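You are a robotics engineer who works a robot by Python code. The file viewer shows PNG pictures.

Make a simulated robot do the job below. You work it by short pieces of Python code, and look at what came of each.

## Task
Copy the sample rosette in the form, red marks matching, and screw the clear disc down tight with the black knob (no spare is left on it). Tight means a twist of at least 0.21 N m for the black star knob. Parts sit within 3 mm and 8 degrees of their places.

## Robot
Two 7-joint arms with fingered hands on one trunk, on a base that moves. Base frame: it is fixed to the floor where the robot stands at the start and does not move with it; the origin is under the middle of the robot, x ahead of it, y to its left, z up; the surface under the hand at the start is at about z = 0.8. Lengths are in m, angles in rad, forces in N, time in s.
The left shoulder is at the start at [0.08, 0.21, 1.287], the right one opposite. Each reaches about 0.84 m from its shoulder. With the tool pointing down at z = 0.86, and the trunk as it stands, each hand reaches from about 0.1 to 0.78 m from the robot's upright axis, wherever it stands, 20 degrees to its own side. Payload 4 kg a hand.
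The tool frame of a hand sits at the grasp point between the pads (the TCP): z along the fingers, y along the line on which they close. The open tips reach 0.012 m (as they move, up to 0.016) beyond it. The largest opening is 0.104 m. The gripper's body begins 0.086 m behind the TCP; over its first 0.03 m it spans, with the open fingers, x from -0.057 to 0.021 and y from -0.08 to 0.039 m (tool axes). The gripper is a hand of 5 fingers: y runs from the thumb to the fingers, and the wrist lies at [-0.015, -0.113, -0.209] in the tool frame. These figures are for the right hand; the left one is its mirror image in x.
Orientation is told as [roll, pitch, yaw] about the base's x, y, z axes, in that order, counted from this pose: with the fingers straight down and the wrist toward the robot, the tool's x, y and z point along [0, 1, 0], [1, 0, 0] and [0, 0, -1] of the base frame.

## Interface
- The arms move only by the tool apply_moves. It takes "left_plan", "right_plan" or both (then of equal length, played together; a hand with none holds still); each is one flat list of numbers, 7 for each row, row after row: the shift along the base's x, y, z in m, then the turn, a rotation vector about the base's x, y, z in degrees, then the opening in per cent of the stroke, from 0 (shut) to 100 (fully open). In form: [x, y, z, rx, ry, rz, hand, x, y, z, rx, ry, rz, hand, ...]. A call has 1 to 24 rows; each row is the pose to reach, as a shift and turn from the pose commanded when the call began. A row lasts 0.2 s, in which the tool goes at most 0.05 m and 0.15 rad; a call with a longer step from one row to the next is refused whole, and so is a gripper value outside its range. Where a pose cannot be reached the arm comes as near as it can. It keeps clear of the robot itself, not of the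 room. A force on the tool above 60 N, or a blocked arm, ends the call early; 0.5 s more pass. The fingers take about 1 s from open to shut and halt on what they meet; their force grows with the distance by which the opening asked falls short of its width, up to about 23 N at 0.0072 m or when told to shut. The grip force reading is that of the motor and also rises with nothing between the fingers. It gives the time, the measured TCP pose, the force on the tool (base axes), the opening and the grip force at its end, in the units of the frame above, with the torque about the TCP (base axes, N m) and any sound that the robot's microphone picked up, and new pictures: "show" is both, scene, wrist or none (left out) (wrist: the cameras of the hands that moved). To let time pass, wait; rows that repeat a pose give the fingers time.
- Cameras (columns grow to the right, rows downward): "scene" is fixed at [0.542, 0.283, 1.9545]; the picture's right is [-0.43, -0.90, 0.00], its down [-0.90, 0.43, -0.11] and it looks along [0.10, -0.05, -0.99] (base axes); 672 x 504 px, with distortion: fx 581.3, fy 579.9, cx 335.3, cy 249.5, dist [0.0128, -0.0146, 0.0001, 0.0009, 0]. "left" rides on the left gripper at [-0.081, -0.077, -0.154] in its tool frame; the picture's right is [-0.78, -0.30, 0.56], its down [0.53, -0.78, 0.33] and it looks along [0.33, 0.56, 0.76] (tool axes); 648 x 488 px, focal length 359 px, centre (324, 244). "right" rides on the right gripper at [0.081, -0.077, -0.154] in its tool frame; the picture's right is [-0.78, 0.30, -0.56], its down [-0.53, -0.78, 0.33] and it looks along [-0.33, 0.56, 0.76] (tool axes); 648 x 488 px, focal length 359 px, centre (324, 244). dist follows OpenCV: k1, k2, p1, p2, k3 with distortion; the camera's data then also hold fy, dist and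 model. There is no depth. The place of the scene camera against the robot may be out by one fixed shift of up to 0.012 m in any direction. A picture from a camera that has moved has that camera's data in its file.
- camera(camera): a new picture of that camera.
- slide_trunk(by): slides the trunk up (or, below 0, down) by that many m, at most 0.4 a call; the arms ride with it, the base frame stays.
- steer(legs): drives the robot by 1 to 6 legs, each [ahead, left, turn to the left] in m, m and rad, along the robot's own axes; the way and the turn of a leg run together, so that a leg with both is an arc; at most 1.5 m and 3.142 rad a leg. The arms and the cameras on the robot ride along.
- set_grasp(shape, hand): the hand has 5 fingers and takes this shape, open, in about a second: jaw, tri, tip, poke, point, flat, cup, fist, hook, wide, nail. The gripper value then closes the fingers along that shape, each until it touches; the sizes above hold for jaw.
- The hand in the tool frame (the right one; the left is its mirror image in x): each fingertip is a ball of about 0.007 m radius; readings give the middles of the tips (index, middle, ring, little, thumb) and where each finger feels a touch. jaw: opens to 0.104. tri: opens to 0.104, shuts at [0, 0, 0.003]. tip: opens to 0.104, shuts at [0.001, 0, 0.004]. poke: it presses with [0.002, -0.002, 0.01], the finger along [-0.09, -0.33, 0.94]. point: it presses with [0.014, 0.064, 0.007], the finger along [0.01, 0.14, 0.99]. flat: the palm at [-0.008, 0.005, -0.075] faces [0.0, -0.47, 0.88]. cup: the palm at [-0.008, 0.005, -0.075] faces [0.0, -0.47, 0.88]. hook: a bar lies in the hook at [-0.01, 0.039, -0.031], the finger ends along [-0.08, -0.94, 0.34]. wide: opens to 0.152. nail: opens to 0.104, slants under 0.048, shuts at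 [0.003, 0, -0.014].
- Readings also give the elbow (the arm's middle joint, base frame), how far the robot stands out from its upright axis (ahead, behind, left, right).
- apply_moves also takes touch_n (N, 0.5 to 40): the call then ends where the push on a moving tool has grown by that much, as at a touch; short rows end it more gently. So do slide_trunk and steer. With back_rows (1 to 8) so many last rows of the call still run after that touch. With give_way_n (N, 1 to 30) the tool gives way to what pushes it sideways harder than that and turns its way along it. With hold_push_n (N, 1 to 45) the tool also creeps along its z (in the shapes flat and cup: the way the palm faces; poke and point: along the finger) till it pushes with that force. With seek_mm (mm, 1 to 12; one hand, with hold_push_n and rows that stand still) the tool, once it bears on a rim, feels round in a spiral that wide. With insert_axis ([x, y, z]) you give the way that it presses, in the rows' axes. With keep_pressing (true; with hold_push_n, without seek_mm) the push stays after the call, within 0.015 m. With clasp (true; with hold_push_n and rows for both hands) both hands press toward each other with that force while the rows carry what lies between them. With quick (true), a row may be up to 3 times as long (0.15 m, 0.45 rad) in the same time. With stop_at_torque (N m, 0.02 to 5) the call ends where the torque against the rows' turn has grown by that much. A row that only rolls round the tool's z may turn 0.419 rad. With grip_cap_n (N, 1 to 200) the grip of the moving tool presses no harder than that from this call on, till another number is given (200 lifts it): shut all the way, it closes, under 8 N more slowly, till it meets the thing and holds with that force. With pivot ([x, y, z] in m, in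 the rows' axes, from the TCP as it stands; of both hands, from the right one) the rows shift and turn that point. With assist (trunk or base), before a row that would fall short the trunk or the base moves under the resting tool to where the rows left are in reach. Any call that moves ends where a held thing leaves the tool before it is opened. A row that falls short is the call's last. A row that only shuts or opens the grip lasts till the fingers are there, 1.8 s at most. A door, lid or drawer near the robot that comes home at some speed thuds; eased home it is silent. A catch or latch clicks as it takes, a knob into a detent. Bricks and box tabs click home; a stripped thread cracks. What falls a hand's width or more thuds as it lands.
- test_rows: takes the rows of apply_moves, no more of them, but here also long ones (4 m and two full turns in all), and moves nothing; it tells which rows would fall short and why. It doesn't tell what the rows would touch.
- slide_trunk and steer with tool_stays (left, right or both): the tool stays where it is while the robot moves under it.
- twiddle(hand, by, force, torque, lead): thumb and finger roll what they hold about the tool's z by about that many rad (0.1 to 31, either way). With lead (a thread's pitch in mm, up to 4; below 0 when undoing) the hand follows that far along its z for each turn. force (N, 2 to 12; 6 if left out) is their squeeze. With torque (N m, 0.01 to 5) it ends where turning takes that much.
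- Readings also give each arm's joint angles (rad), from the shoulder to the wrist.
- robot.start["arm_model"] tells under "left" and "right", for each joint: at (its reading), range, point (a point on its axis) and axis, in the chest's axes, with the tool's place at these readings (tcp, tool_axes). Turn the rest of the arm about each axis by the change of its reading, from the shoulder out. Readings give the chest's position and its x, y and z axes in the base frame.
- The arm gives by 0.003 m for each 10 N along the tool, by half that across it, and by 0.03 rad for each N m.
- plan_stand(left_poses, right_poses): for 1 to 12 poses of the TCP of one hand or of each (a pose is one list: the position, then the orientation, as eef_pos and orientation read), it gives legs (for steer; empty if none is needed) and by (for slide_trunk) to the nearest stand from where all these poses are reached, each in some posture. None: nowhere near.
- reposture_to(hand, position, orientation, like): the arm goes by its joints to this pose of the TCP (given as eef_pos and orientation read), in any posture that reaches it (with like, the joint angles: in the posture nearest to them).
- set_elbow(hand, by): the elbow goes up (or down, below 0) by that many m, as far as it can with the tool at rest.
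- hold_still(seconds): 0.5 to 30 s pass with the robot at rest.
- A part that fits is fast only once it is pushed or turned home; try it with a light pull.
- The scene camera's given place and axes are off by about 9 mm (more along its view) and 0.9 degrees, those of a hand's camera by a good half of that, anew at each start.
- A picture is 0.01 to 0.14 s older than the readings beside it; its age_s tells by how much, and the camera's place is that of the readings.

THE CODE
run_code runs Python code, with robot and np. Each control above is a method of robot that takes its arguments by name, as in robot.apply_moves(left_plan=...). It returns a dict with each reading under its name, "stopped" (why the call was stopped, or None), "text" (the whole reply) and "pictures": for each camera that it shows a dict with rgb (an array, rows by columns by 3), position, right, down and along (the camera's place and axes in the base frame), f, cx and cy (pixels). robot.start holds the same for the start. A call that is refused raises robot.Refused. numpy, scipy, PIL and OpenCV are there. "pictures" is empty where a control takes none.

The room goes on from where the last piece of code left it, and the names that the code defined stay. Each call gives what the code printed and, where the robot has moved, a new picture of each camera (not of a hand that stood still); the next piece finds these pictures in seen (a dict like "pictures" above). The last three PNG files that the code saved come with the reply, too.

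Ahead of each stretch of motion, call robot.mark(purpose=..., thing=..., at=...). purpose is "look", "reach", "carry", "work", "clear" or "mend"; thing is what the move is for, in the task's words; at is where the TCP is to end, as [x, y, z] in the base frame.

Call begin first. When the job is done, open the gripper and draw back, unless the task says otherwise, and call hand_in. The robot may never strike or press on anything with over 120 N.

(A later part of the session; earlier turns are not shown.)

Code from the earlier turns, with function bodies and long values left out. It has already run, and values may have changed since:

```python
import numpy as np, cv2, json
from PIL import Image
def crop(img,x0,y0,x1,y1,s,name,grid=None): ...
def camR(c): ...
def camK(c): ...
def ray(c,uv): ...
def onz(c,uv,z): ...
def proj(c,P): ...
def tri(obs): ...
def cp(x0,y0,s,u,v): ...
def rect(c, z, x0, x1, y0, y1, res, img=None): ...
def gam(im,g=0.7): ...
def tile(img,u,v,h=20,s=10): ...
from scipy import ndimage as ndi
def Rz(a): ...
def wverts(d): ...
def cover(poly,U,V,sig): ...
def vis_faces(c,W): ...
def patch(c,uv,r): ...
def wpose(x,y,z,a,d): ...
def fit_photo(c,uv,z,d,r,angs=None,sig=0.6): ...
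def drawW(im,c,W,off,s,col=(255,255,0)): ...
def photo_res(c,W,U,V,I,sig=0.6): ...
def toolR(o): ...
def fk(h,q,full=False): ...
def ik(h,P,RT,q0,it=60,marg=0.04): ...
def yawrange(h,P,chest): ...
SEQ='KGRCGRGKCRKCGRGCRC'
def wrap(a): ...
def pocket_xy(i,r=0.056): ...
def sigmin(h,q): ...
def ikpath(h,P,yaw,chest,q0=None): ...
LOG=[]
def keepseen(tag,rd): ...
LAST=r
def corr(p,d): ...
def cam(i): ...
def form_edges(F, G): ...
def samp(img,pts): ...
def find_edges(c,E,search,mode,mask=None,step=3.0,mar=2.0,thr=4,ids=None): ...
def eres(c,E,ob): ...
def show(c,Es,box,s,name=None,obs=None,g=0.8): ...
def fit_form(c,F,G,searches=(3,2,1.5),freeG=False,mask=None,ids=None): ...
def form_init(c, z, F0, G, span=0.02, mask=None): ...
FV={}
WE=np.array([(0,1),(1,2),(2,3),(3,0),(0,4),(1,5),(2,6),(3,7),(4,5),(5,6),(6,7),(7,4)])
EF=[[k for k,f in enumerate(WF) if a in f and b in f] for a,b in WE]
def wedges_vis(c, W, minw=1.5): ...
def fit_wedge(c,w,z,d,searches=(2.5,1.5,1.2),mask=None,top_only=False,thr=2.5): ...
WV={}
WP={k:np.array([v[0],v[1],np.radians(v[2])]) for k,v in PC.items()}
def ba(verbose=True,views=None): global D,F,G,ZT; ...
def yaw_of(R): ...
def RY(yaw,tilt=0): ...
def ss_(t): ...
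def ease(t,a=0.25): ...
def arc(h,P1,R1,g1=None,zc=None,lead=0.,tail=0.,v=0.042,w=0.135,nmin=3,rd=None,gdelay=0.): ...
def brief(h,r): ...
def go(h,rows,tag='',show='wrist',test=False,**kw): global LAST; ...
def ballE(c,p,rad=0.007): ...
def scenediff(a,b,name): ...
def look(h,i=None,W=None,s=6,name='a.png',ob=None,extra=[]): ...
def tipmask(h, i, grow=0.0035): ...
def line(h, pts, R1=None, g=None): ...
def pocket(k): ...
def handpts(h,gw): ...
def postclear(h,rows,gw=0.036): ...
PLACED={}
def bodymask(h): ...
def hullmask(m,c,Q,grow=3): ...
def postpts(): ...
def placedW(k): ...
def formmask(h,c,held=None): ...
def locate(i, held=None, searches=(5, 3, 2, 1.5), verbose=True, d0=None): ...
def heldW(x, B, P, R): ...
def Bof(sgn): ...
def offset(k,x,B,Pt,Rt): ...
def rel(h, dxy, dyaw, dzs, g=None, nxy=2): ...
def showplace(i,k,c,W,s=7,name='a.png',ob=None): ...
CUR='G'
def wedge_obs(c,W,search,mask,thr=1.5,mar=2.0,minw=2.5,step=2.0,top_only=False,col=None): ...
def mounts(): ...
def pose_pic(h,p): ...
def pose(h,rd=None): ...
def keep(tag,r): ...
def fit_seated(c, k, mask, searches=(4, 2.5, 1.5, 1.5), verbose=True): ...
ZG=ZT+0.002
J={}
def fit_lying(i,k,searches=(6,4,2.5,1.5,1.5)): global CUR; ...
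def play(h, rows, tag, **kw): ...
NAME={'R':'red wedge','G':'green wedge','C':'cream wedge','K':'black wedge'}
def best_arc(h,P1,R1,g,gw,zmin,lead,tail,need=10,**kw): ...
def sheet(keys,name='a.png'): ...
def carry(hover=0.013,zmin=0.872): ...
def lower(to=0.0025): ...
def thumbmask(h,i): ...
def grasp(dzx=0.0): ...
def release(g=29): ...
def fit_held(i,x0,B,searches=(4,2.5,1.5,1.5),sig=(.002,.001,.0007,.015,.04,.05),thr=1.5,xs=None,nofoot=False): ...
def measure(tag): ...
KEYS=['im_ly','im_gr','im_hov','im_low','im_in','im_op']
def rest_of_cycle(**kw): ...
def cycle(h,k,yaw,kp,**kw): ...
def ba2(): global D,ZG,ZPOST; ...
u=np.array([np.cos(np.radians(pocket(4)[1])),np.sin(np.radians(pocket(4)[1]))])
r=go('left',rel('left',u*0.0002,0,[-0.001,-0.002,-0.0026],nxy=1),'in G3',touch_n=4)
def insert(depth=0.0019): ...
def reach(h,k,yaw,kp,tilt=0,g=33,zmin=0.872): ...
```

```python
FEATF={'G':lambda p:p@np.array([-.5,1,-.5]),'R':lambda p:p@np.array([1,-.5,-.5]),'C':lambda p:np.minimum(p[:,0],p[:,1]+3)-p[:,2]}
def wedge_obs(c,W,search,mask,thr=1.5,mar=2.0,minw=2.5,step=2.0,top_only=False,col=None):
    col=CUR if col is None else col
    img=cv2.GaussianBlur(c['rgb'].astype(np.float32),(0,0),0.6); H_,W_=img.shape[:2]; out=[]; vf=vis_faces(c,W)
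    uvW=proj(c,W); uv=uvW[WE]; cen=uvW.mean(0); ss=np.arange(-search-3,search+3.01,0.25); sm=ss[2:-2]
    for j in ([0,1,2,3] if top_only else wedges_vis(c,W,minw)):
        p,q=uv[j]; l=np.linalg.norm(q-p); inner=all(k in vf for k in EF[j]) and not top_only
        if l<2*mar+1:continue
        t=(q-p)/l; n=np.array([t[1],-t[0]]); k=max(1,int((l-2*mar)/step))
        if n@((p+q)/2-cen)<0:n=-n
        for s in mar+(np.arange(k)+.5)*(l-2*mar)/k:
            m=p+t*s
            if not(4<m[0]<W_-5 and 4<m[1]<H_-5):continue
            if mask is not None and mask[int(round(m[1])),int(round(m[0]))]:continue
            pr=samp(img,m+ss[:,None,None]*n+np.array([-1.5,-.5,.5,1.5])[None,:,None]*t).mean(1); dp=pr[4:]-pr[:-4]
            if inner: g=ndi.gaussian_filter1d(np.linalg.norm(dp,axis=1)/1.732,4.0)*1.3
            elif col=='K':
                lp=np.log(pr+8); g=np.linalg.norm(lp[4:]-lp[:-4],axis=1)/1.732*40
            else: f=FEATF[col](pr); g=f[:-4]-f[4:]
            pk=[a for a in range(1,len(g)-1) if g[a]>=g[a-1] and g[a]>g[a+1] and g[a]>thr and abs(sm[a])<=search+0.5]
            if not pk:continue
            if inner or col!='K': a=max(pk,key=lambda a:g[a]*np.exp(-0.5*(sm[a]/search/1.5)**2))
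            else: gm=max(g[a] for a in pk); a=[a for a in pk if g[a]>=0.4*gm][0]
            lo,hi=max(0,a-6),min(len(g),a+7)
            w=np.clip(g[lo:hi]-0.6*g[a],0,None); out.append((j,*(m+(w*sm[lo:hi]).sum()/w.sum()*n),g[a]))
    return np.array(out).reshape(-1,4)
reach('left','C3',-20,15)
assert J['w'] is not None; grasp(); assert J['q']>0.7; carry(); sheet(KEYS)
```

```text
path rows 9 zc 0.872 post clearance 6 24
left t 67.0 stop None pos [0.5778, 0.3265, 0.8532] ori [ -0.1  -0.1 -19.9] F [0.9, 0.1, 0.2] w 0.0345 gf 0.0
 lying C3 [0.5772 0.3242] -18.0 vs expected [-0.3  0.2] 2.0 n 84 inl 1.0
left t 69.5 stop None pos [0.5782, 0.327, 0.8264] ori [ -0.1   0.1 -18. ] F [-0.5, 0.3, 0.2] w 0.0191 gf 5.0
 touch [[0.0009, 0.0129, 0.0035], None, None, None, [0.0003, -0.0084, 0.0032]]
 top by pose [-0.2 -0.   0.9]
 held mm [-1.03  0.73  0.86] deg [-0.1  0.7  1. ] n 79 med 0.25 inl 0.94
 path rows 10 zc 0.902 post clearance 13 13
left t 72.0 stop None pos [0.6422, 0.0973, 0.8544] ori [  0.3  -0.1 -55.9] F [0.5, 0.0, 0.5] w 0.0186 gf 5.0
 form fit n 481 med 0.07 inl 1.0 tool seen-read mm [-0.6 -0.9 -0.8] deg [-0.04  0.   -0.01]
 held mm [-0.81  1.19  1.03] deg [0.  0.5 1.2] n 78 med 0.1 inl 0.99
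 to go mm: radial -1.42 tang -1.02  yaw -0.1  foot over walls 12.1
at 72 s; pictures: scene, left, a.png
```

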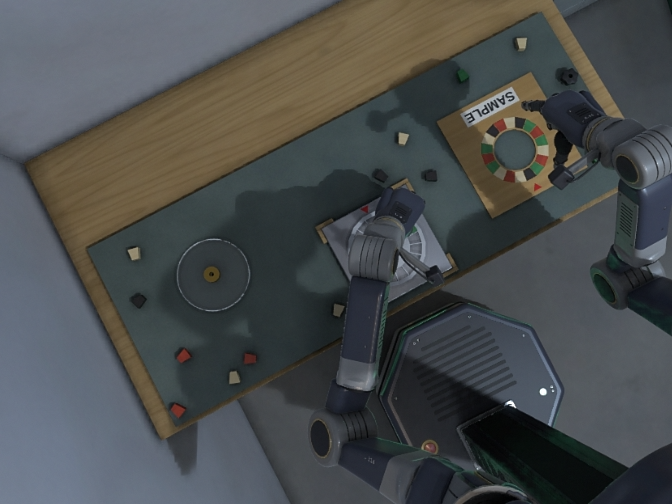

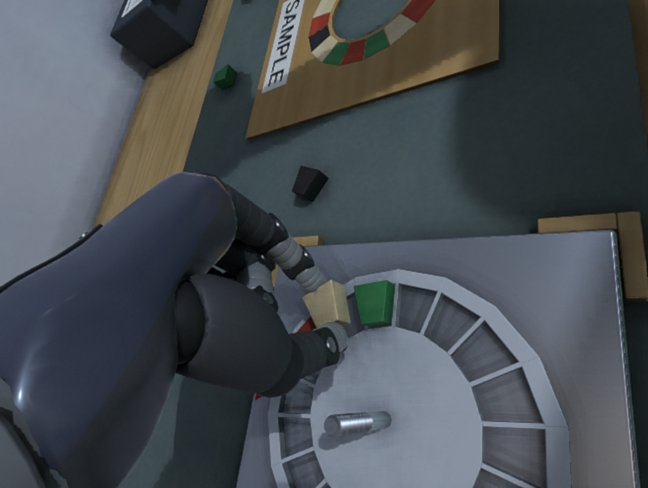

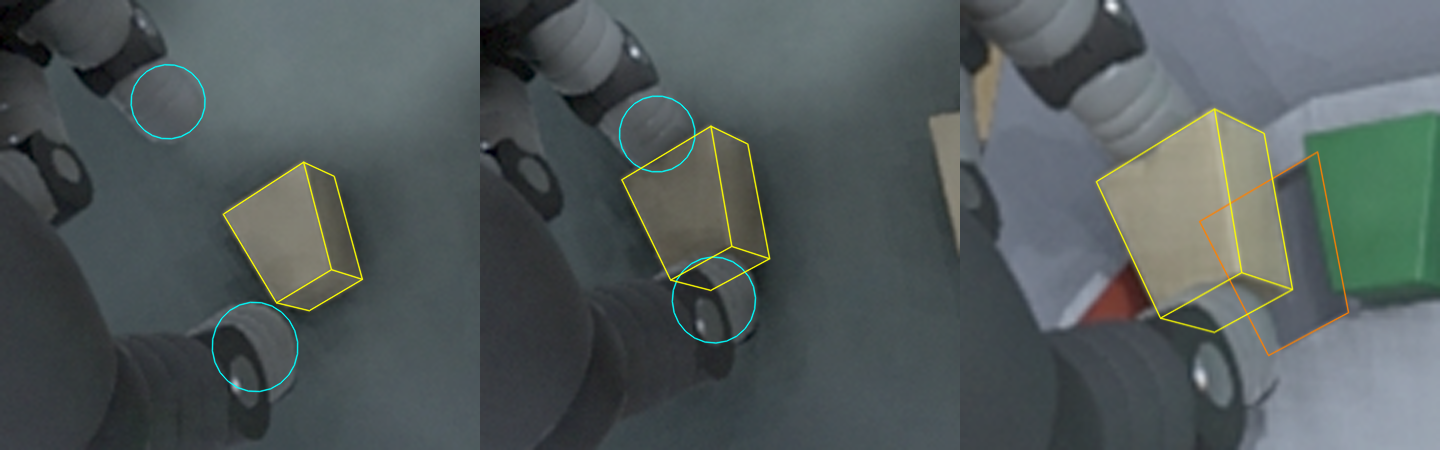

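```python
def touchy(h):
    tc=LAST.get(h+'_touch')
    return (tc[0][1]+tc[4][1])/2 if tc and tc[0] and tc[4] and 0.019<tc[0][1]-tc[4][1]<0.025 else None
TOFF={'left':0.0,'right':0.0}
def measure(tag):
    h=J['h']; i=len(LOG)-1; P,R=pose(h); c,Pt,Rt,ob,d=locate(i,heldW(J['x'],J['B'],P,R))
    if tag!='in': FV[i]=ob
    ty=touchy(h); x0=J['x0'].copy(); x0[1]=0 if ty is None else ty+TOFF[h]; print(' touch y',None if ty is None else round(ty*1e3,2))
    J['x'],obw=fit_held(i,x0,J['B'],xs=J['x'],nofoot=(tag=='in'),sig=(.002,.001 if ty is None else .00055,.0006,.015,.035,.05))
    J['x0'][2]=J['x'][2]; J['off']=offset(J['kp'],J['x'],J['B'],Pt,Rt)
    J['im_'+tag]=showplace(i,J['kp'],c,heldW(J['x'],J['B'],Pt,Rt),s=4,name=None)
def rest_of_cycle(**kw):
    try:
        assert J['w'] is not None; grasp(0.0003); assert J['q']>0.7
        carry(**kw); assert J['q']>0.7
        lower(); assert J['q']>0.7
        if insert(): release()
    finally: sheet(KEYS)
measure('hov'); lower(); assert J['q']>0.7
if insert(0.0015): release()
sheet(KEYS)
```

```text
form fit n 480 med 0.07 inl 1.0 tool seen-read mm [-0.6 -0.9 -0.8] deg [-0.03  0.   -0.01]
 touch y 1.9
 held mm [-0.59  1.5   1.48] deg [0.2 0.5 1.2] n 81 med 0.16 inl 0.95
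 to go mm: radial -1.69 tang -1.24  yaw -0.1  foot over walls 11.6
left t 73.0 stop None pos [0.6395, 0.0982, 0.846] ori [  0.3  -0.2 -56.4] F [-0.1, -0.1, -0.2] w 0.0186 gf 4.7
 form fit n 484 med 0.07 inl 1.0 tool seen-read mm [ 0.1 -0.1  0.1] deg [ 0.04 -0.02 -0.06]
 touch y 1.5
 held mm [-0.44  1.65  1.65] deg [0.1 2.9 0.8] n 83 med 0.32 inl 0.93
 to go mm: radial 0.69 tang -0.18  yaw -0.1  foot over walls 3.0
left t 74.1 stop None pos [0.641, 0.0983, 0.8425] ori [  0.2   0.  -56.3] F [-0.1, 0.6, 1.2] w 0.0186 gf 5.0
 form fit n 483 med 0.08 inl 1.0 tool seen-read mm [-0.4  0.8  0.3] deg [0.01 0.04 0.01]
 touch y 0.85
 held mm [-0.48  1.65  1.76] deg [0.2 2.5 0.9] n 63 med 0.16 inl 0.87
 to go mm: radial -0.16 tang -0.28  yaw 0.0  foot over walls -1.2
left t 75.2 stop None pos [0.641, 0.0982, 0.8423] ori [  0.2   0.  -56.4] F [0.0, -0.4, 0.4] w 0.0274 gf 0.1
 seat 15 mm [ 0.05 -0.03  0.58] deg [ 1.1 -0.6 -0.2] top over walls 9.7 n 64 med 0.1
 seated: True
at 75 s; pictures: scene, left, a.png
```

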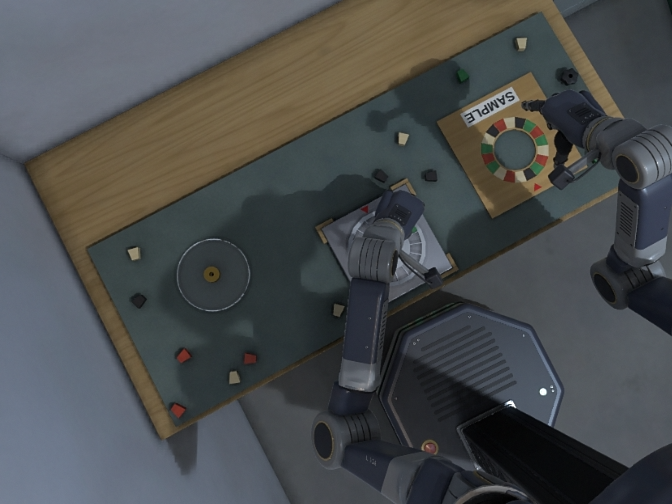

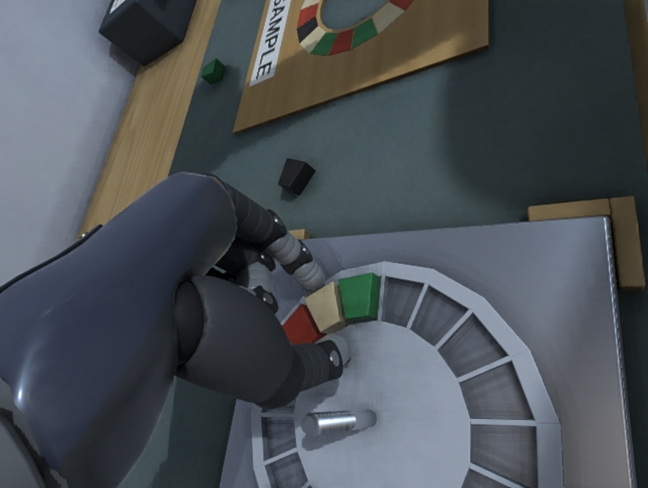

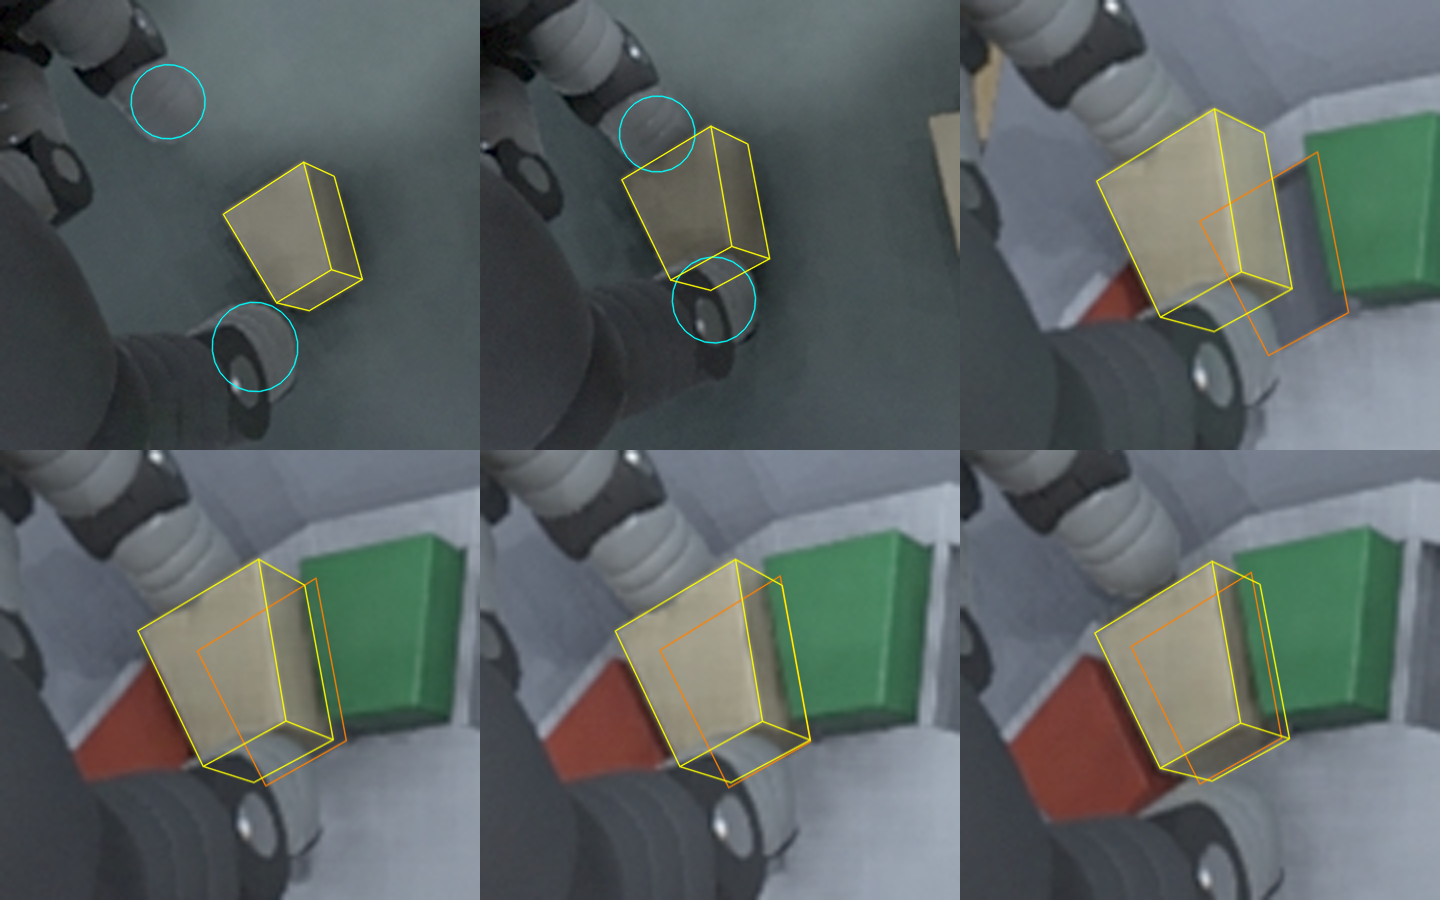

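```python
def measure(tag):
    h=J['h']; i=len(LOG)-1; P,R=pose(h); c,Pt,Rt,ob,d=locate(i,heldW(J['x'],J['B'],P,R))
    if tag!='in': FV[i]=ob
    nb=(J['kp']-J['sgn']*(1 if h=='left' else -1))%18
    ty=touchy(h); x0=J['x0'].copy(); x0[1]=0 if ty is None else ty+TOFF[h]; print(' touch y',None if ty is None else round(ty*1e3,2))
    J['x'],obw=fit_held(i,x0,J['B'],xs=J['x'],nofoot=(tag=='in' or (tag=='low' and nb in PLACED)),sig=(.002,.001 if ty is None else .00055,.0006,.015,.035,.05))
    J['x0'][2]=J['x'][2]; J['off']=offset(J['kp'],J['x'],J['B'],Pt,Rt)
    J['im_'+tag]=showplace(i,J['kp'],c,heldW(J['x'],J['B'],Pt,Rt),s=4,name=None)
cycle('left','C5',-16,8)
iw=[j for j,l in enumerate(LOG) if l[0]=='pre C5'][0]; Image.fromarray(cv2.resize(gam(LOG[iw][2]['rgb']),None,fx=2,fy=2)).save('b.png')
```

```text
path rows 16 zc 0.902 post clearance 6 13
left t 79.0 stop None pos [0.5133, 0.5195, 0.8536] ori [ -0.2  -0.2 -16.4] F [1.0, -0.3, -0.2] w 0.0331 gf 0.0
 lying C5 [0.512  0.5173] 163.4 vs expected [-0.6  1.9] -0.2 n 83 inl 0.99
left t 81.3 stop None pos [0.5119, 0.5166, 0.8275] ori [ -0.1  -0.2 -16.4] F [-0.1, -0.6, 0.7] w 0.0189 gf 5.1
 touch [[-0.0007, 0.0088, 0.004], None, None, None, [-0.0001, -0.0133, 0.0028]]
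 top by pose [1.6 1.  3.6]
 held mm [ 0.34 -1.79  2.99] deg [-0.1  0.1  0.5] n 68 med 0.33 inl 0.85
 path rows 13 zc 0.872 post clearance 17 24
left t 84.4 stop None pos [0.5585, 0.1593, 0.8561] ori [ -0.3   0.1 -17. ] F [-0.5, 0.4, 0.4] w 0.0149 gf 4.7
 form fit n 306 med 0.08 inl 1.0 tool seen-read mm [-0.5 -0.8  0. ] deg [-0.05 -0.03 -0.01]
 touch y -1.95
 held mm [-0.03 -1.96  2.9 ] deg [ 0.1  0.3 -0.2] n 70 med 0.25 inl 0.87
 to go mm: radial 0.92 tang -2.15  yaw -0.5  foot over walls 11.9
left t 85.2 stop None pos [0.5591, 0.1614, 0.8469] ori [  0.    0.1 -17.6] F [-0.5, 1.0, -0.6] w 0.0149 gf 4.9
 form fit n 301 med 0.09 inl 1.0 tool seen-read mm [0.2 0.1 0.8] deg [0.04 0.07 0.01]
 touch y -2.05
 held mm [-0.05 -2.01  2.83] deg [ 0.1  0.3 -0.2] n 70 med 0.23 inl 0.87
 to go mm: radial 0.65 tang 0.56  yaw 0.1  foot over walls 4.0
left t 86.5 stop None pos [0.5582, 0.1598, 0.8424] ori [  0.1   0.1 -17.6] F [-1.1, 0.5, -0.3] w 0.0149 gf 5.2
 form fit n 292 med 0.08 inl 1.0 tool seen-read mm [-0.1 -1.3  0.2] deg [-0.01  0.   -0.04]
 touch y -2.45
 held mm [-0.05 -2.    2.74] deg [ 0.3  1.9 -0.4] n 50 med 0.24 inl 0.92
 to go mm: radial -0.65 tang -0.44  yaw -0.1  foot over walls -1.3
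left t 88.0 stop None pos [0.5582, 0.1598, 0.8424] ori [  0.    0.1 -17.6] F [-0.3, 0.0, -0.3] w 0.0306 gf 0.1
 seat 8 mm [-0.05  0.23 -0.43] deg [-2.9  0.4  0.5] top over walls 8.7 n 57 med 0.11
 seated: True
at 88 s; pictures: scene, left, a.png, b.png
```

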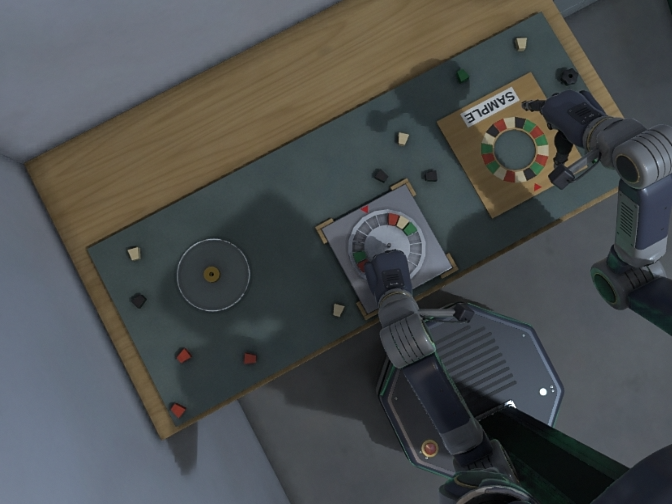

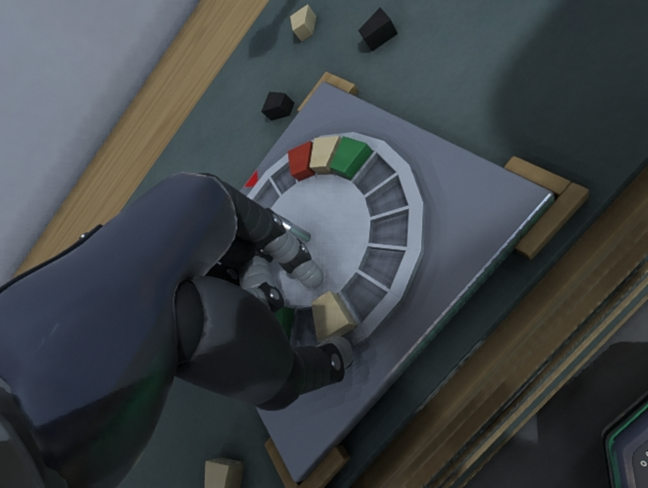

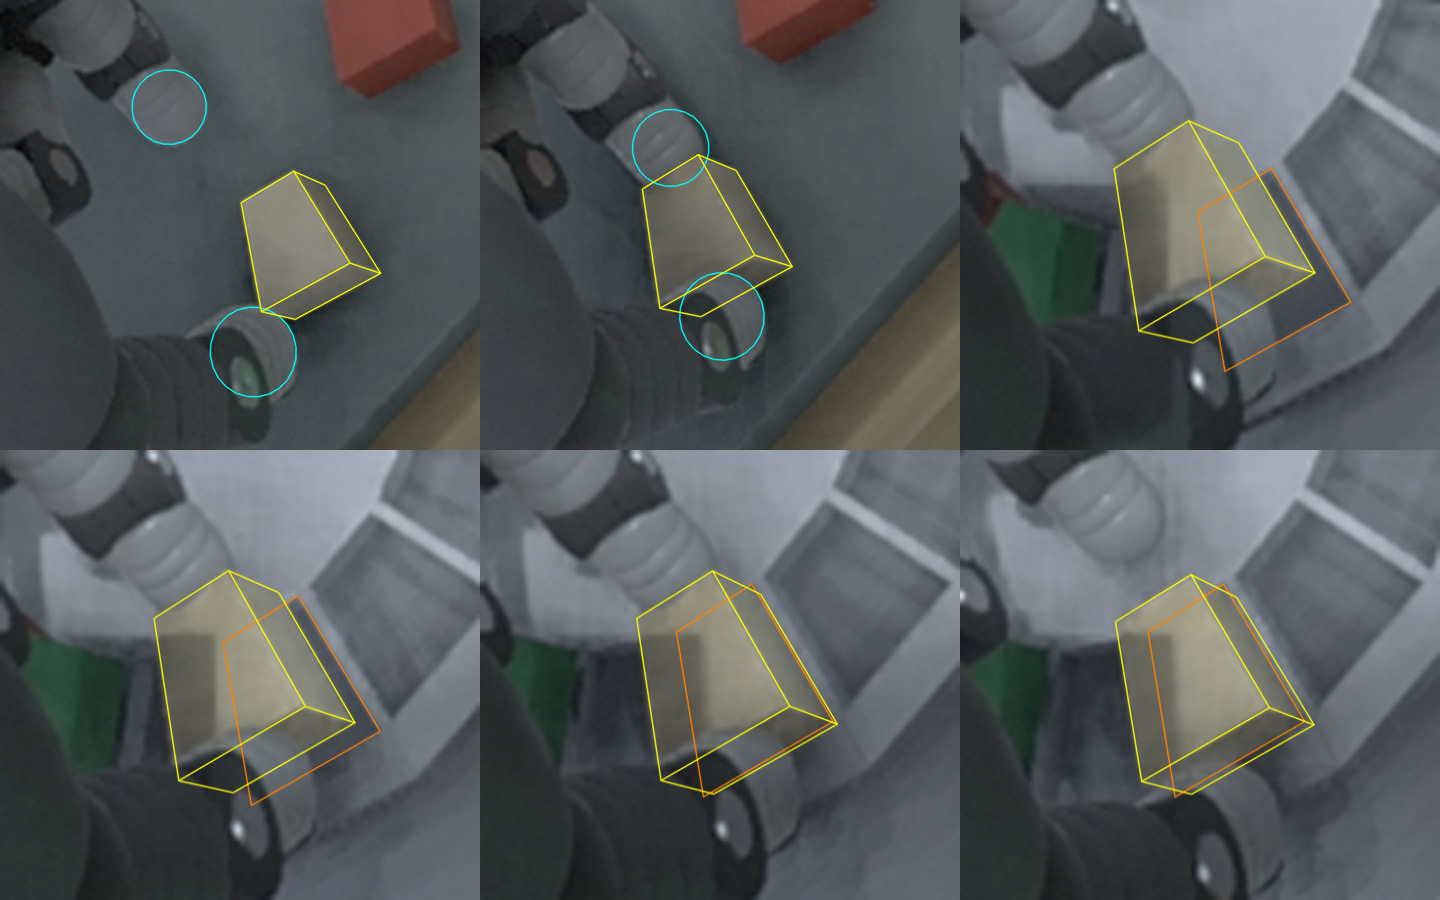

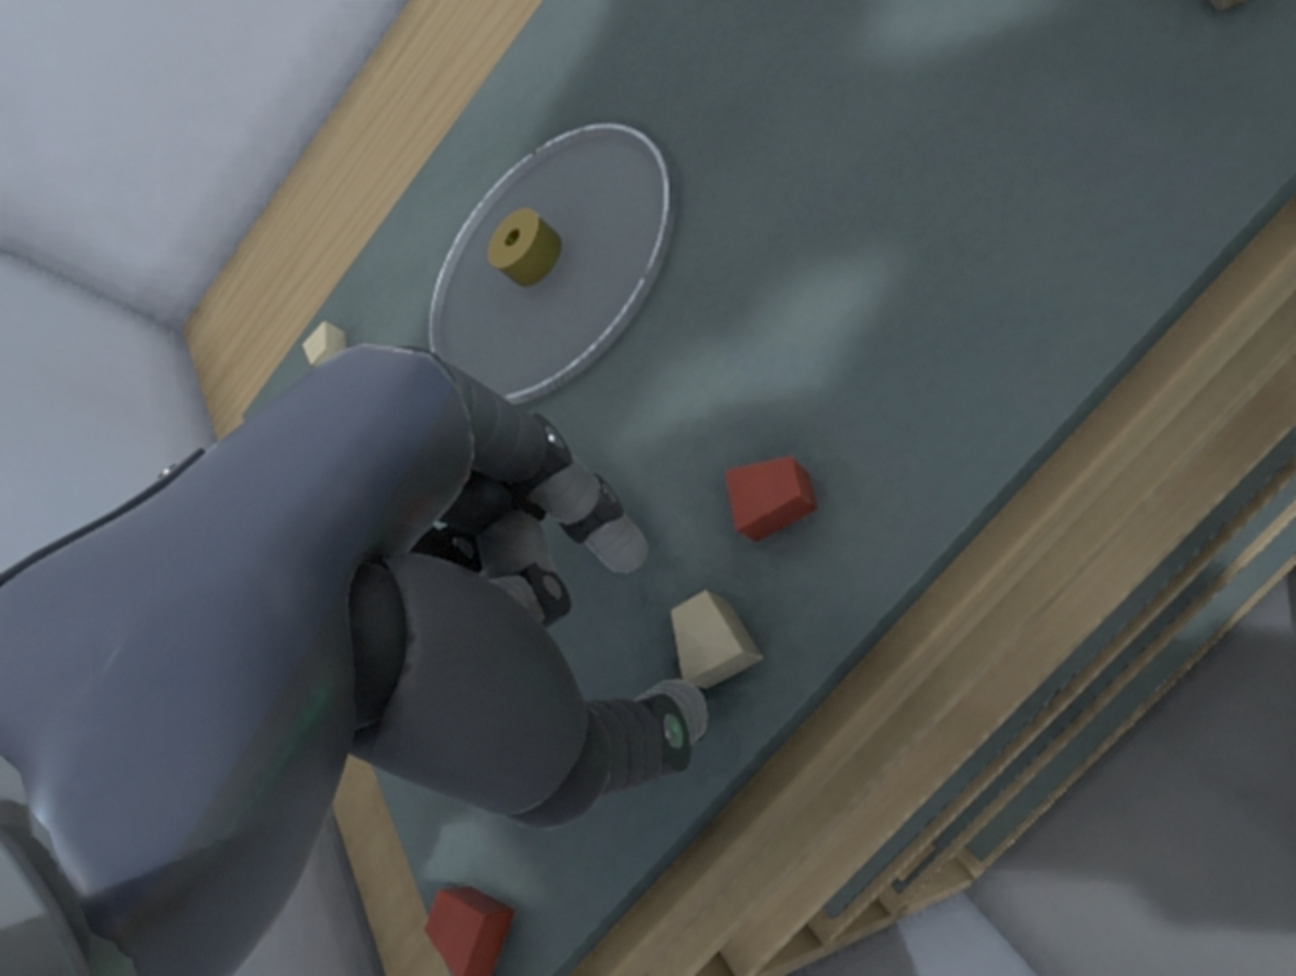

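```python
cw_=cam(iw)
for uv in [(335,812),(400,972),(183,330),(215,440)]: print('table edge',onz(cw_,cp(0,0,2,*uv),0.802).round(3))
for uv in [(165,437),(27,164)]: print('scene',onz(cam(0),uv,0.802).round(3))
for uv in [(240,405),(290,503)]: print('floor line',onz(cam(0),uv,0).round(3))
print(WP['R5'],WP['R4'],WP['R3'])
box=np.array([[x_,y_,z_] for x_ in(-0.024,0.058) for y_,z_ in[(0.041,-0.045),(0.041,-0.08),(-0.055,-0.129),(0.0,-0.129)]]+[[0.015+0.05,-0.113,-0.209],[0.015,-0.063,-0.209]])
for t_ in (0,10,15,20): print(t_,(box@RY(28,t_).T+[0.503,0.638,0.827])[:,1].max().round(3))
print('R4',(box@RY(106).T+[0.59,0.587,0.827])[:,1].max().round(3))
t=go('left',arc('left',[*WP['R5'][:2],0.853],RY(28,18),33,zc=0.872,lead=1.3,tail=1,w=0.145,v=0.046),test=True)
```

```text
table edge [0.589 0.699 0.802]
table edge [0.516 0.689 0.802]
table edge [1.064 0.723 0.802]
table edge [0.891 0.717 0.802]
scene [0.466 0.686 0.802]
scene [1.078 0.72  0.802]
floor line [0.401 0.7   0.   ]
floor line [0.051 0.684 0.   ]
[ 0.50305792  0.63736477 -2.65838386] [ 0.59012006  0.58673535 -1.29358319] [0.53077656 0.47296447 1.06551459]
0 0.708
10 0.701
15 0.696
20 0.692
R4 0.633
test: every row is in reach
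left fingertips at the last pose, as now bent (base frame): [[0.523, 0.651, 0.848], [0.504, 0.631, 0.903], [0.495, 0.642, 0.913], [0.488, 0.649, 0.924], [0.482, 0.629, 0.849]]
at 88 s; pictures: scene
```

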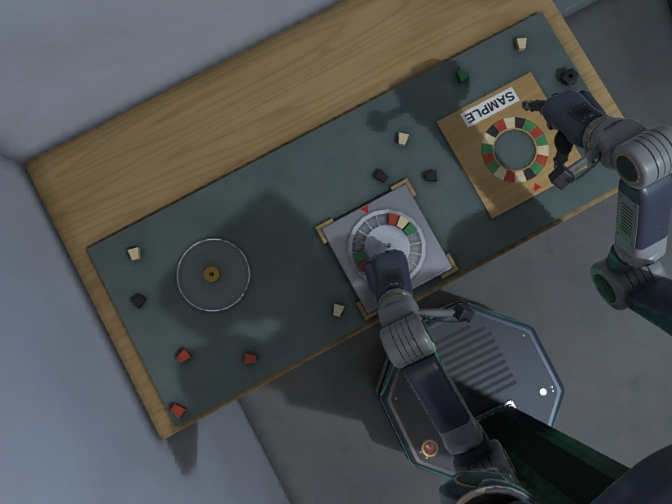

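```python
reach('left','R5',28,9,tilt=18); sheet(KEYS)
```

```text
path rows 17 zc 0.872 post clearance 8 21
left t 91.9 stop None pos [0.5043, 0.6417, 0.8509] ori [17.8  0.  27.6] F [0.7, 0.7, 0.7] w 0.0338 gf 0.1
 lying R5 [0.5025 0.6375] -152.4 vs expected [-0.5  0.1] -0.1 n 91 inl 0.98
at 92 s; pictures: scene, left, a.png
```

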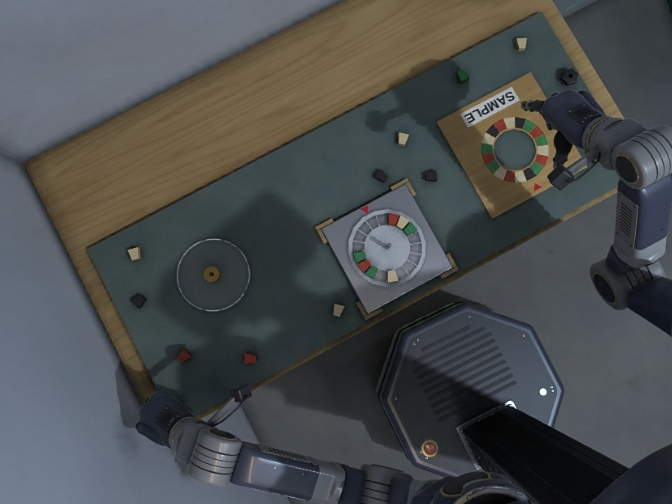

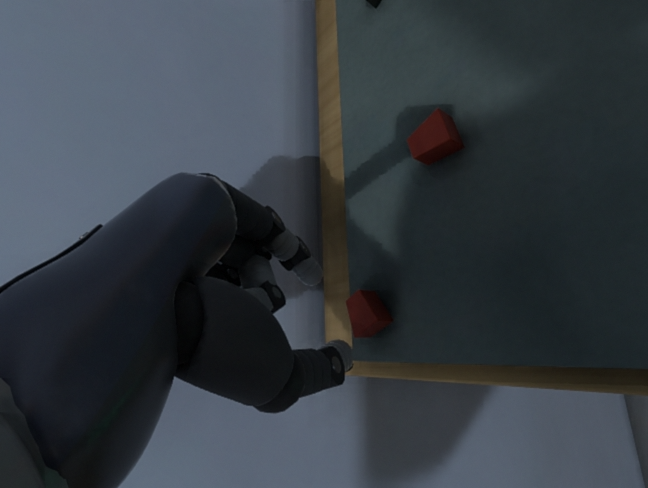

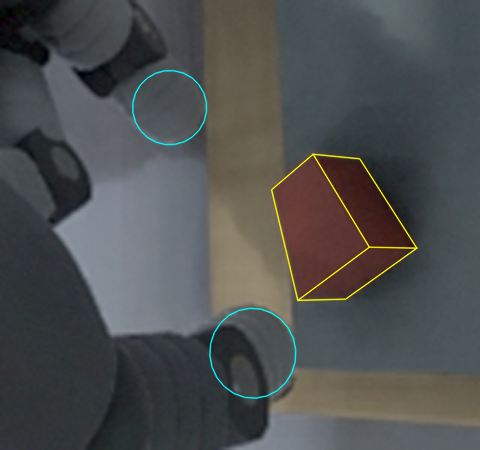

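```python
rest_of_cycle()
```

```text
left t 94.4 stop None pos [0.5025, 0.637, 0.8279] ori [17.8  0.  27.6] F [-0.2, -0.9, 0.1] w 0.0194 gf 4.7
 touch [[-0.0008, 0.0121, 0.0037], None, None, None, [-0.0003, -0.0094, 0.0028]]
 top by pose [0.5 1.2 4. ]
 held mm [1.01 0.49 3.5 ] deg [ 0.2 -1.3  0. ] n 71 med 0.22 inl 0.83
 path rows 17 zc 0.872 post clearance 21 25
left t 98.9 stop None pos [0.5541, 0.1392, 0.8563] ori [17.8  0.2  3.1] F [0.0, 0.1, -0.4] w 0.0204 gf 4.9
 form fit n 322 med 0.1 inl 1.0 tool seen-read mm [ 1.1 -0.4 -1.1] deg [ 0.04  0.02 -0.05]
 touch y 1.45
 held mm [1.05 0.74 3.6 ] deg [ 0.  -0.2  0.4] n 77 med 0.17 inl 0.86
 to go mm: radial 0.69 tang -1.13  yaw 0.1  foot over walls 11.5
left t 99.8 stop None pos [0.5531, 0.1404, 0.8469] ori [17.8  0.2  3.1] F [-0.1, -0.3, -0.7] w 0.0204 gf 5.1
 form fit n 311 med 0.12 inl 1.0 tool seen-read mm [ 1.5 -1.8 -0.5] deg [-0.06  0.01 -0.06]
 touch y 1.25
 held mm [1.12 0.81 3.91] deg [-0.1 -0.9  0.8] n 72 med 0.16 inl 0.86
 to go mm: radial -0.15 tang -0.18  yaw 0.5  foot over walls 2.4
left t 100.9 stop None pos [0.5531, 0.1403, 0.8415] ori [17.8  0.3  3.6] F [-0.6, 0.8, 0.4] w 0.0206 gf 5.3
 form fit n 298 med 0.11 inl 0.99 tool seen-read mm [ 0.7 -2.1 -1. ] deg [-0.01  0.03 -0.06]
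 touch y 0.85
 held mm [1.18 0.7  3.92] deg [-0.  -1.1  0.9] n 41 med 0.18 inl 0.85
 to go mm: radial 0.09 tang 0.14  yaw 0.1  foot over walls -2.2
left t 102.2 stop None pos [0.5532, 0.1402, 0.8416] ori [17.9  0.3  3.6] F [0.5, -0.1, -0.4] w 0.031 gf 0.1
 seat 9 mm [-0.29  0.18 -0.14] deg [-1.5 -0.8 -0. ] top over walls 9.0 n 58 med 0.17
 seated: True
at 102 s; pictures: scene, left, a.png
```

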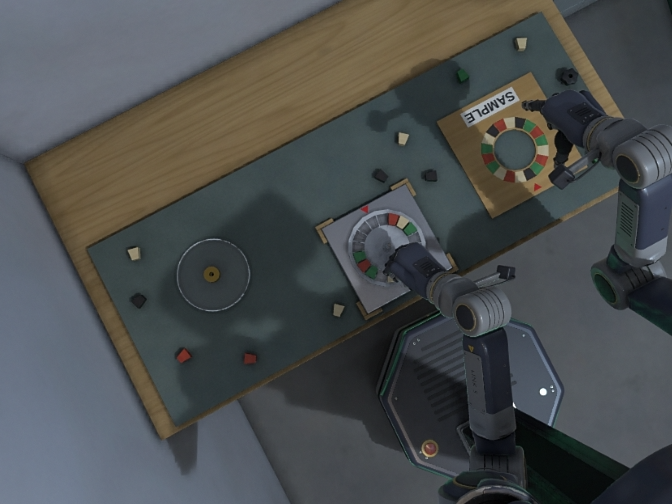

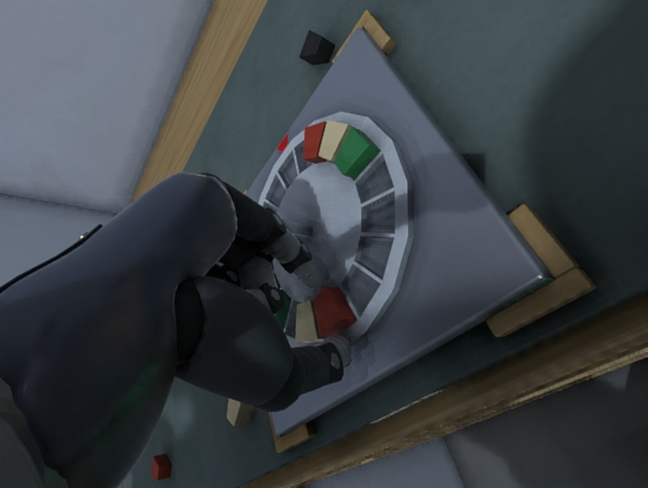

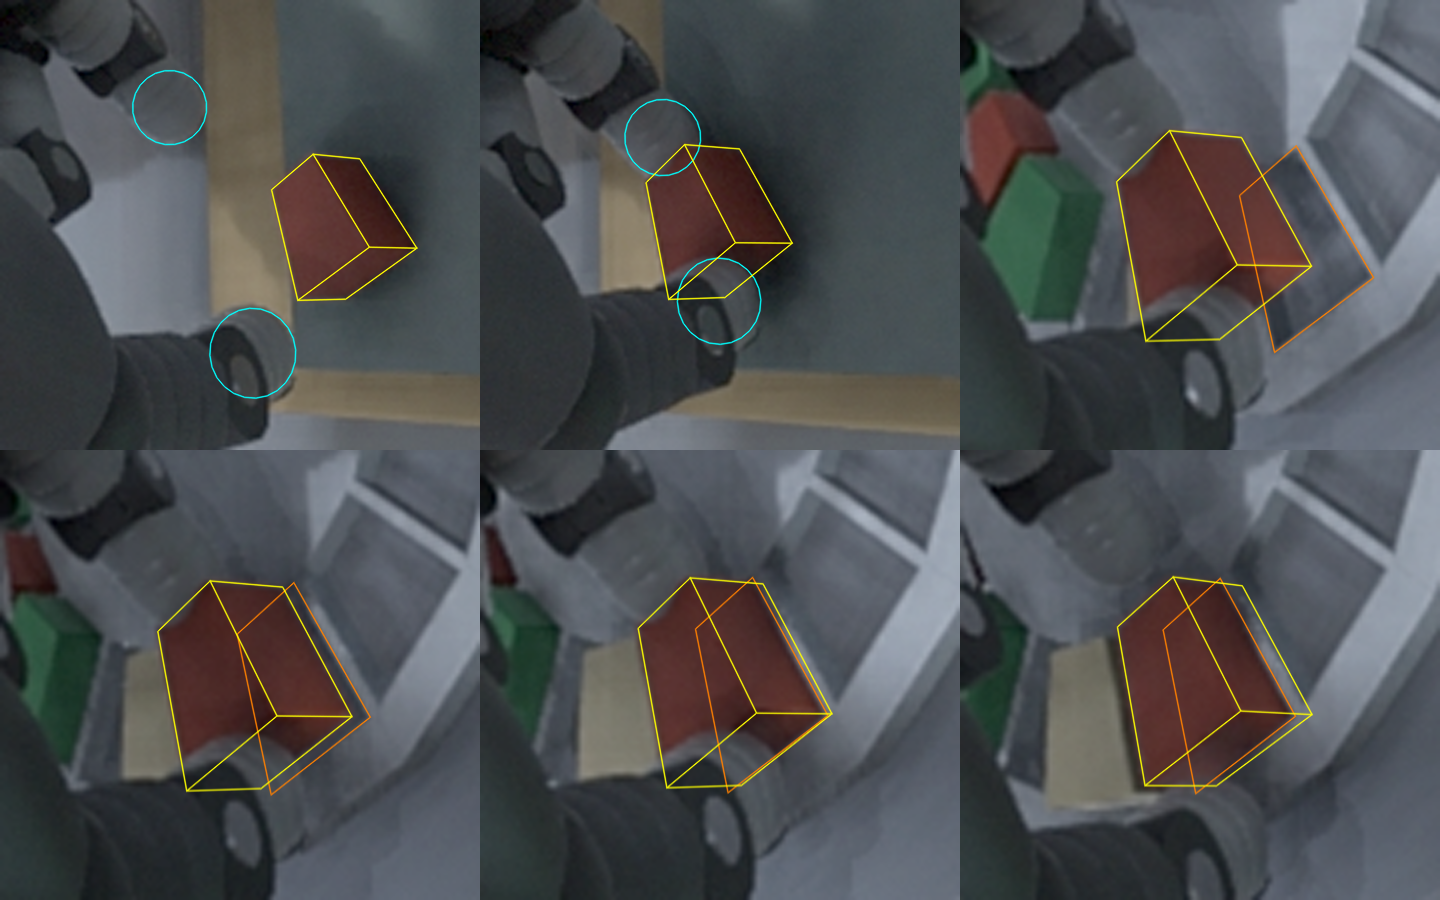

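```python
cycle('left','R3',61,2)
```

```text
path rows 12 zc 0.872 post clearance 12 20
left t 106.1 stop None pos [0.5314, 0.4718, 0.8523] ori [ 0.1 -0.1 61.5] F [0.3, -0.9, 0.9] w 0.0351 gf 0.1
 lying R3 [0.5295 0.4721] 60.7 vs expected [-1.3 -0.8] -0.3 n 77 inl 1.0
left t 108.5 stop None pos [0.5278, 0.4732, 0.8297] ori [ 0.3 -0.1 60.7] F [0.4, -1.0, -0.2] w 0.0185 gf 5.1
 touch [[0.0003, 0.0103, 0.004], None, None, None, [0.0007, -0.0112, 0.0039]]
 top by pose [-1.6  1.2  5.4]
 held mm [-0.49 -1.09  3.79] deg [-0.2  0.8 -1.6] n 73 med 0.18 inl 0.92
 path rows 12 zc 0.872 post clearance 17 22
left t 111.2 stop None pos [0.6525, 0.1837, 0.8556] ori [-0.1  0.2 41.3] F [0.0, 0.5, -0.5] w 0.0161 gf 5.5
 form fit n 257 med 0.08 inl 1.0 tool seen-read mm [ 0.9 -0.   0.8] deg [ 0.03 -0.05 -0.02]
 touch y -1.2
 held mm [-0.25 -1.1   4.08] deg [-0.  -0.8 -0.2] n 71 med 0.2 inl 0.9
 to go mm: radial -1.38 tang 1.07  yaw 1.2  foot over walls 10.3
left t 112.2 stop None pos [0.6503, 0.1843, 0.8472] ori [-0.5 -0.1 42.4] F [0.3, 0.1, 0.4] w 0.0161 gf 4.4
 form fit n 242 med 0.08 inl 1.0 tool seen-read mm [ 1.2 -0.9  0.4] deg [-0.03 -0.05 -0.01]
 touch y -1.1
 held mm [-0.1  -0.97  4.27] deg [-0.1 -0.5 -0.4] n 70 med 0.25 inl 0.9
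 to go mm: radial -0.95 tang 0.61  yaw 0.0  foot over walls 2.1
left t 113.7 stop None pos [0.6496, 0.1828, 0.8446] ori [-0.5  0.1 42.4] F [-0.2, -0.5, 0.2] w 0.016 gf 4.9
 form fit n 244 med 0.09 inl 0.99 tool seen-read mm [ 2.4  0.  -0.4] deg [-0.   -0.11 -0.05]
 touch y -1.35
 held mm [-0.09 -1.11  4.53] deg [ 0.1 -1.9 -0.7] n 51 med 0.21 inl 0.9
 to go mm: radial 0.46 tang 0.48  yaw -0.2  foot over walls -1.1
left t 115.2 stop None pos [0.6498, 0.183, 0.8446] ori [-0.5  0.1 42.4] F [0.2, 0.0, -0.3] w 0.0289 gf 0.2
 seat 2 mm [ 0.05 -0.34  0.13] deg [2.7 0.  0.9] top over walls 9.2 n 55 med 0.32
 seated: True
at 115 s; pictures: scene, left, a.png
```

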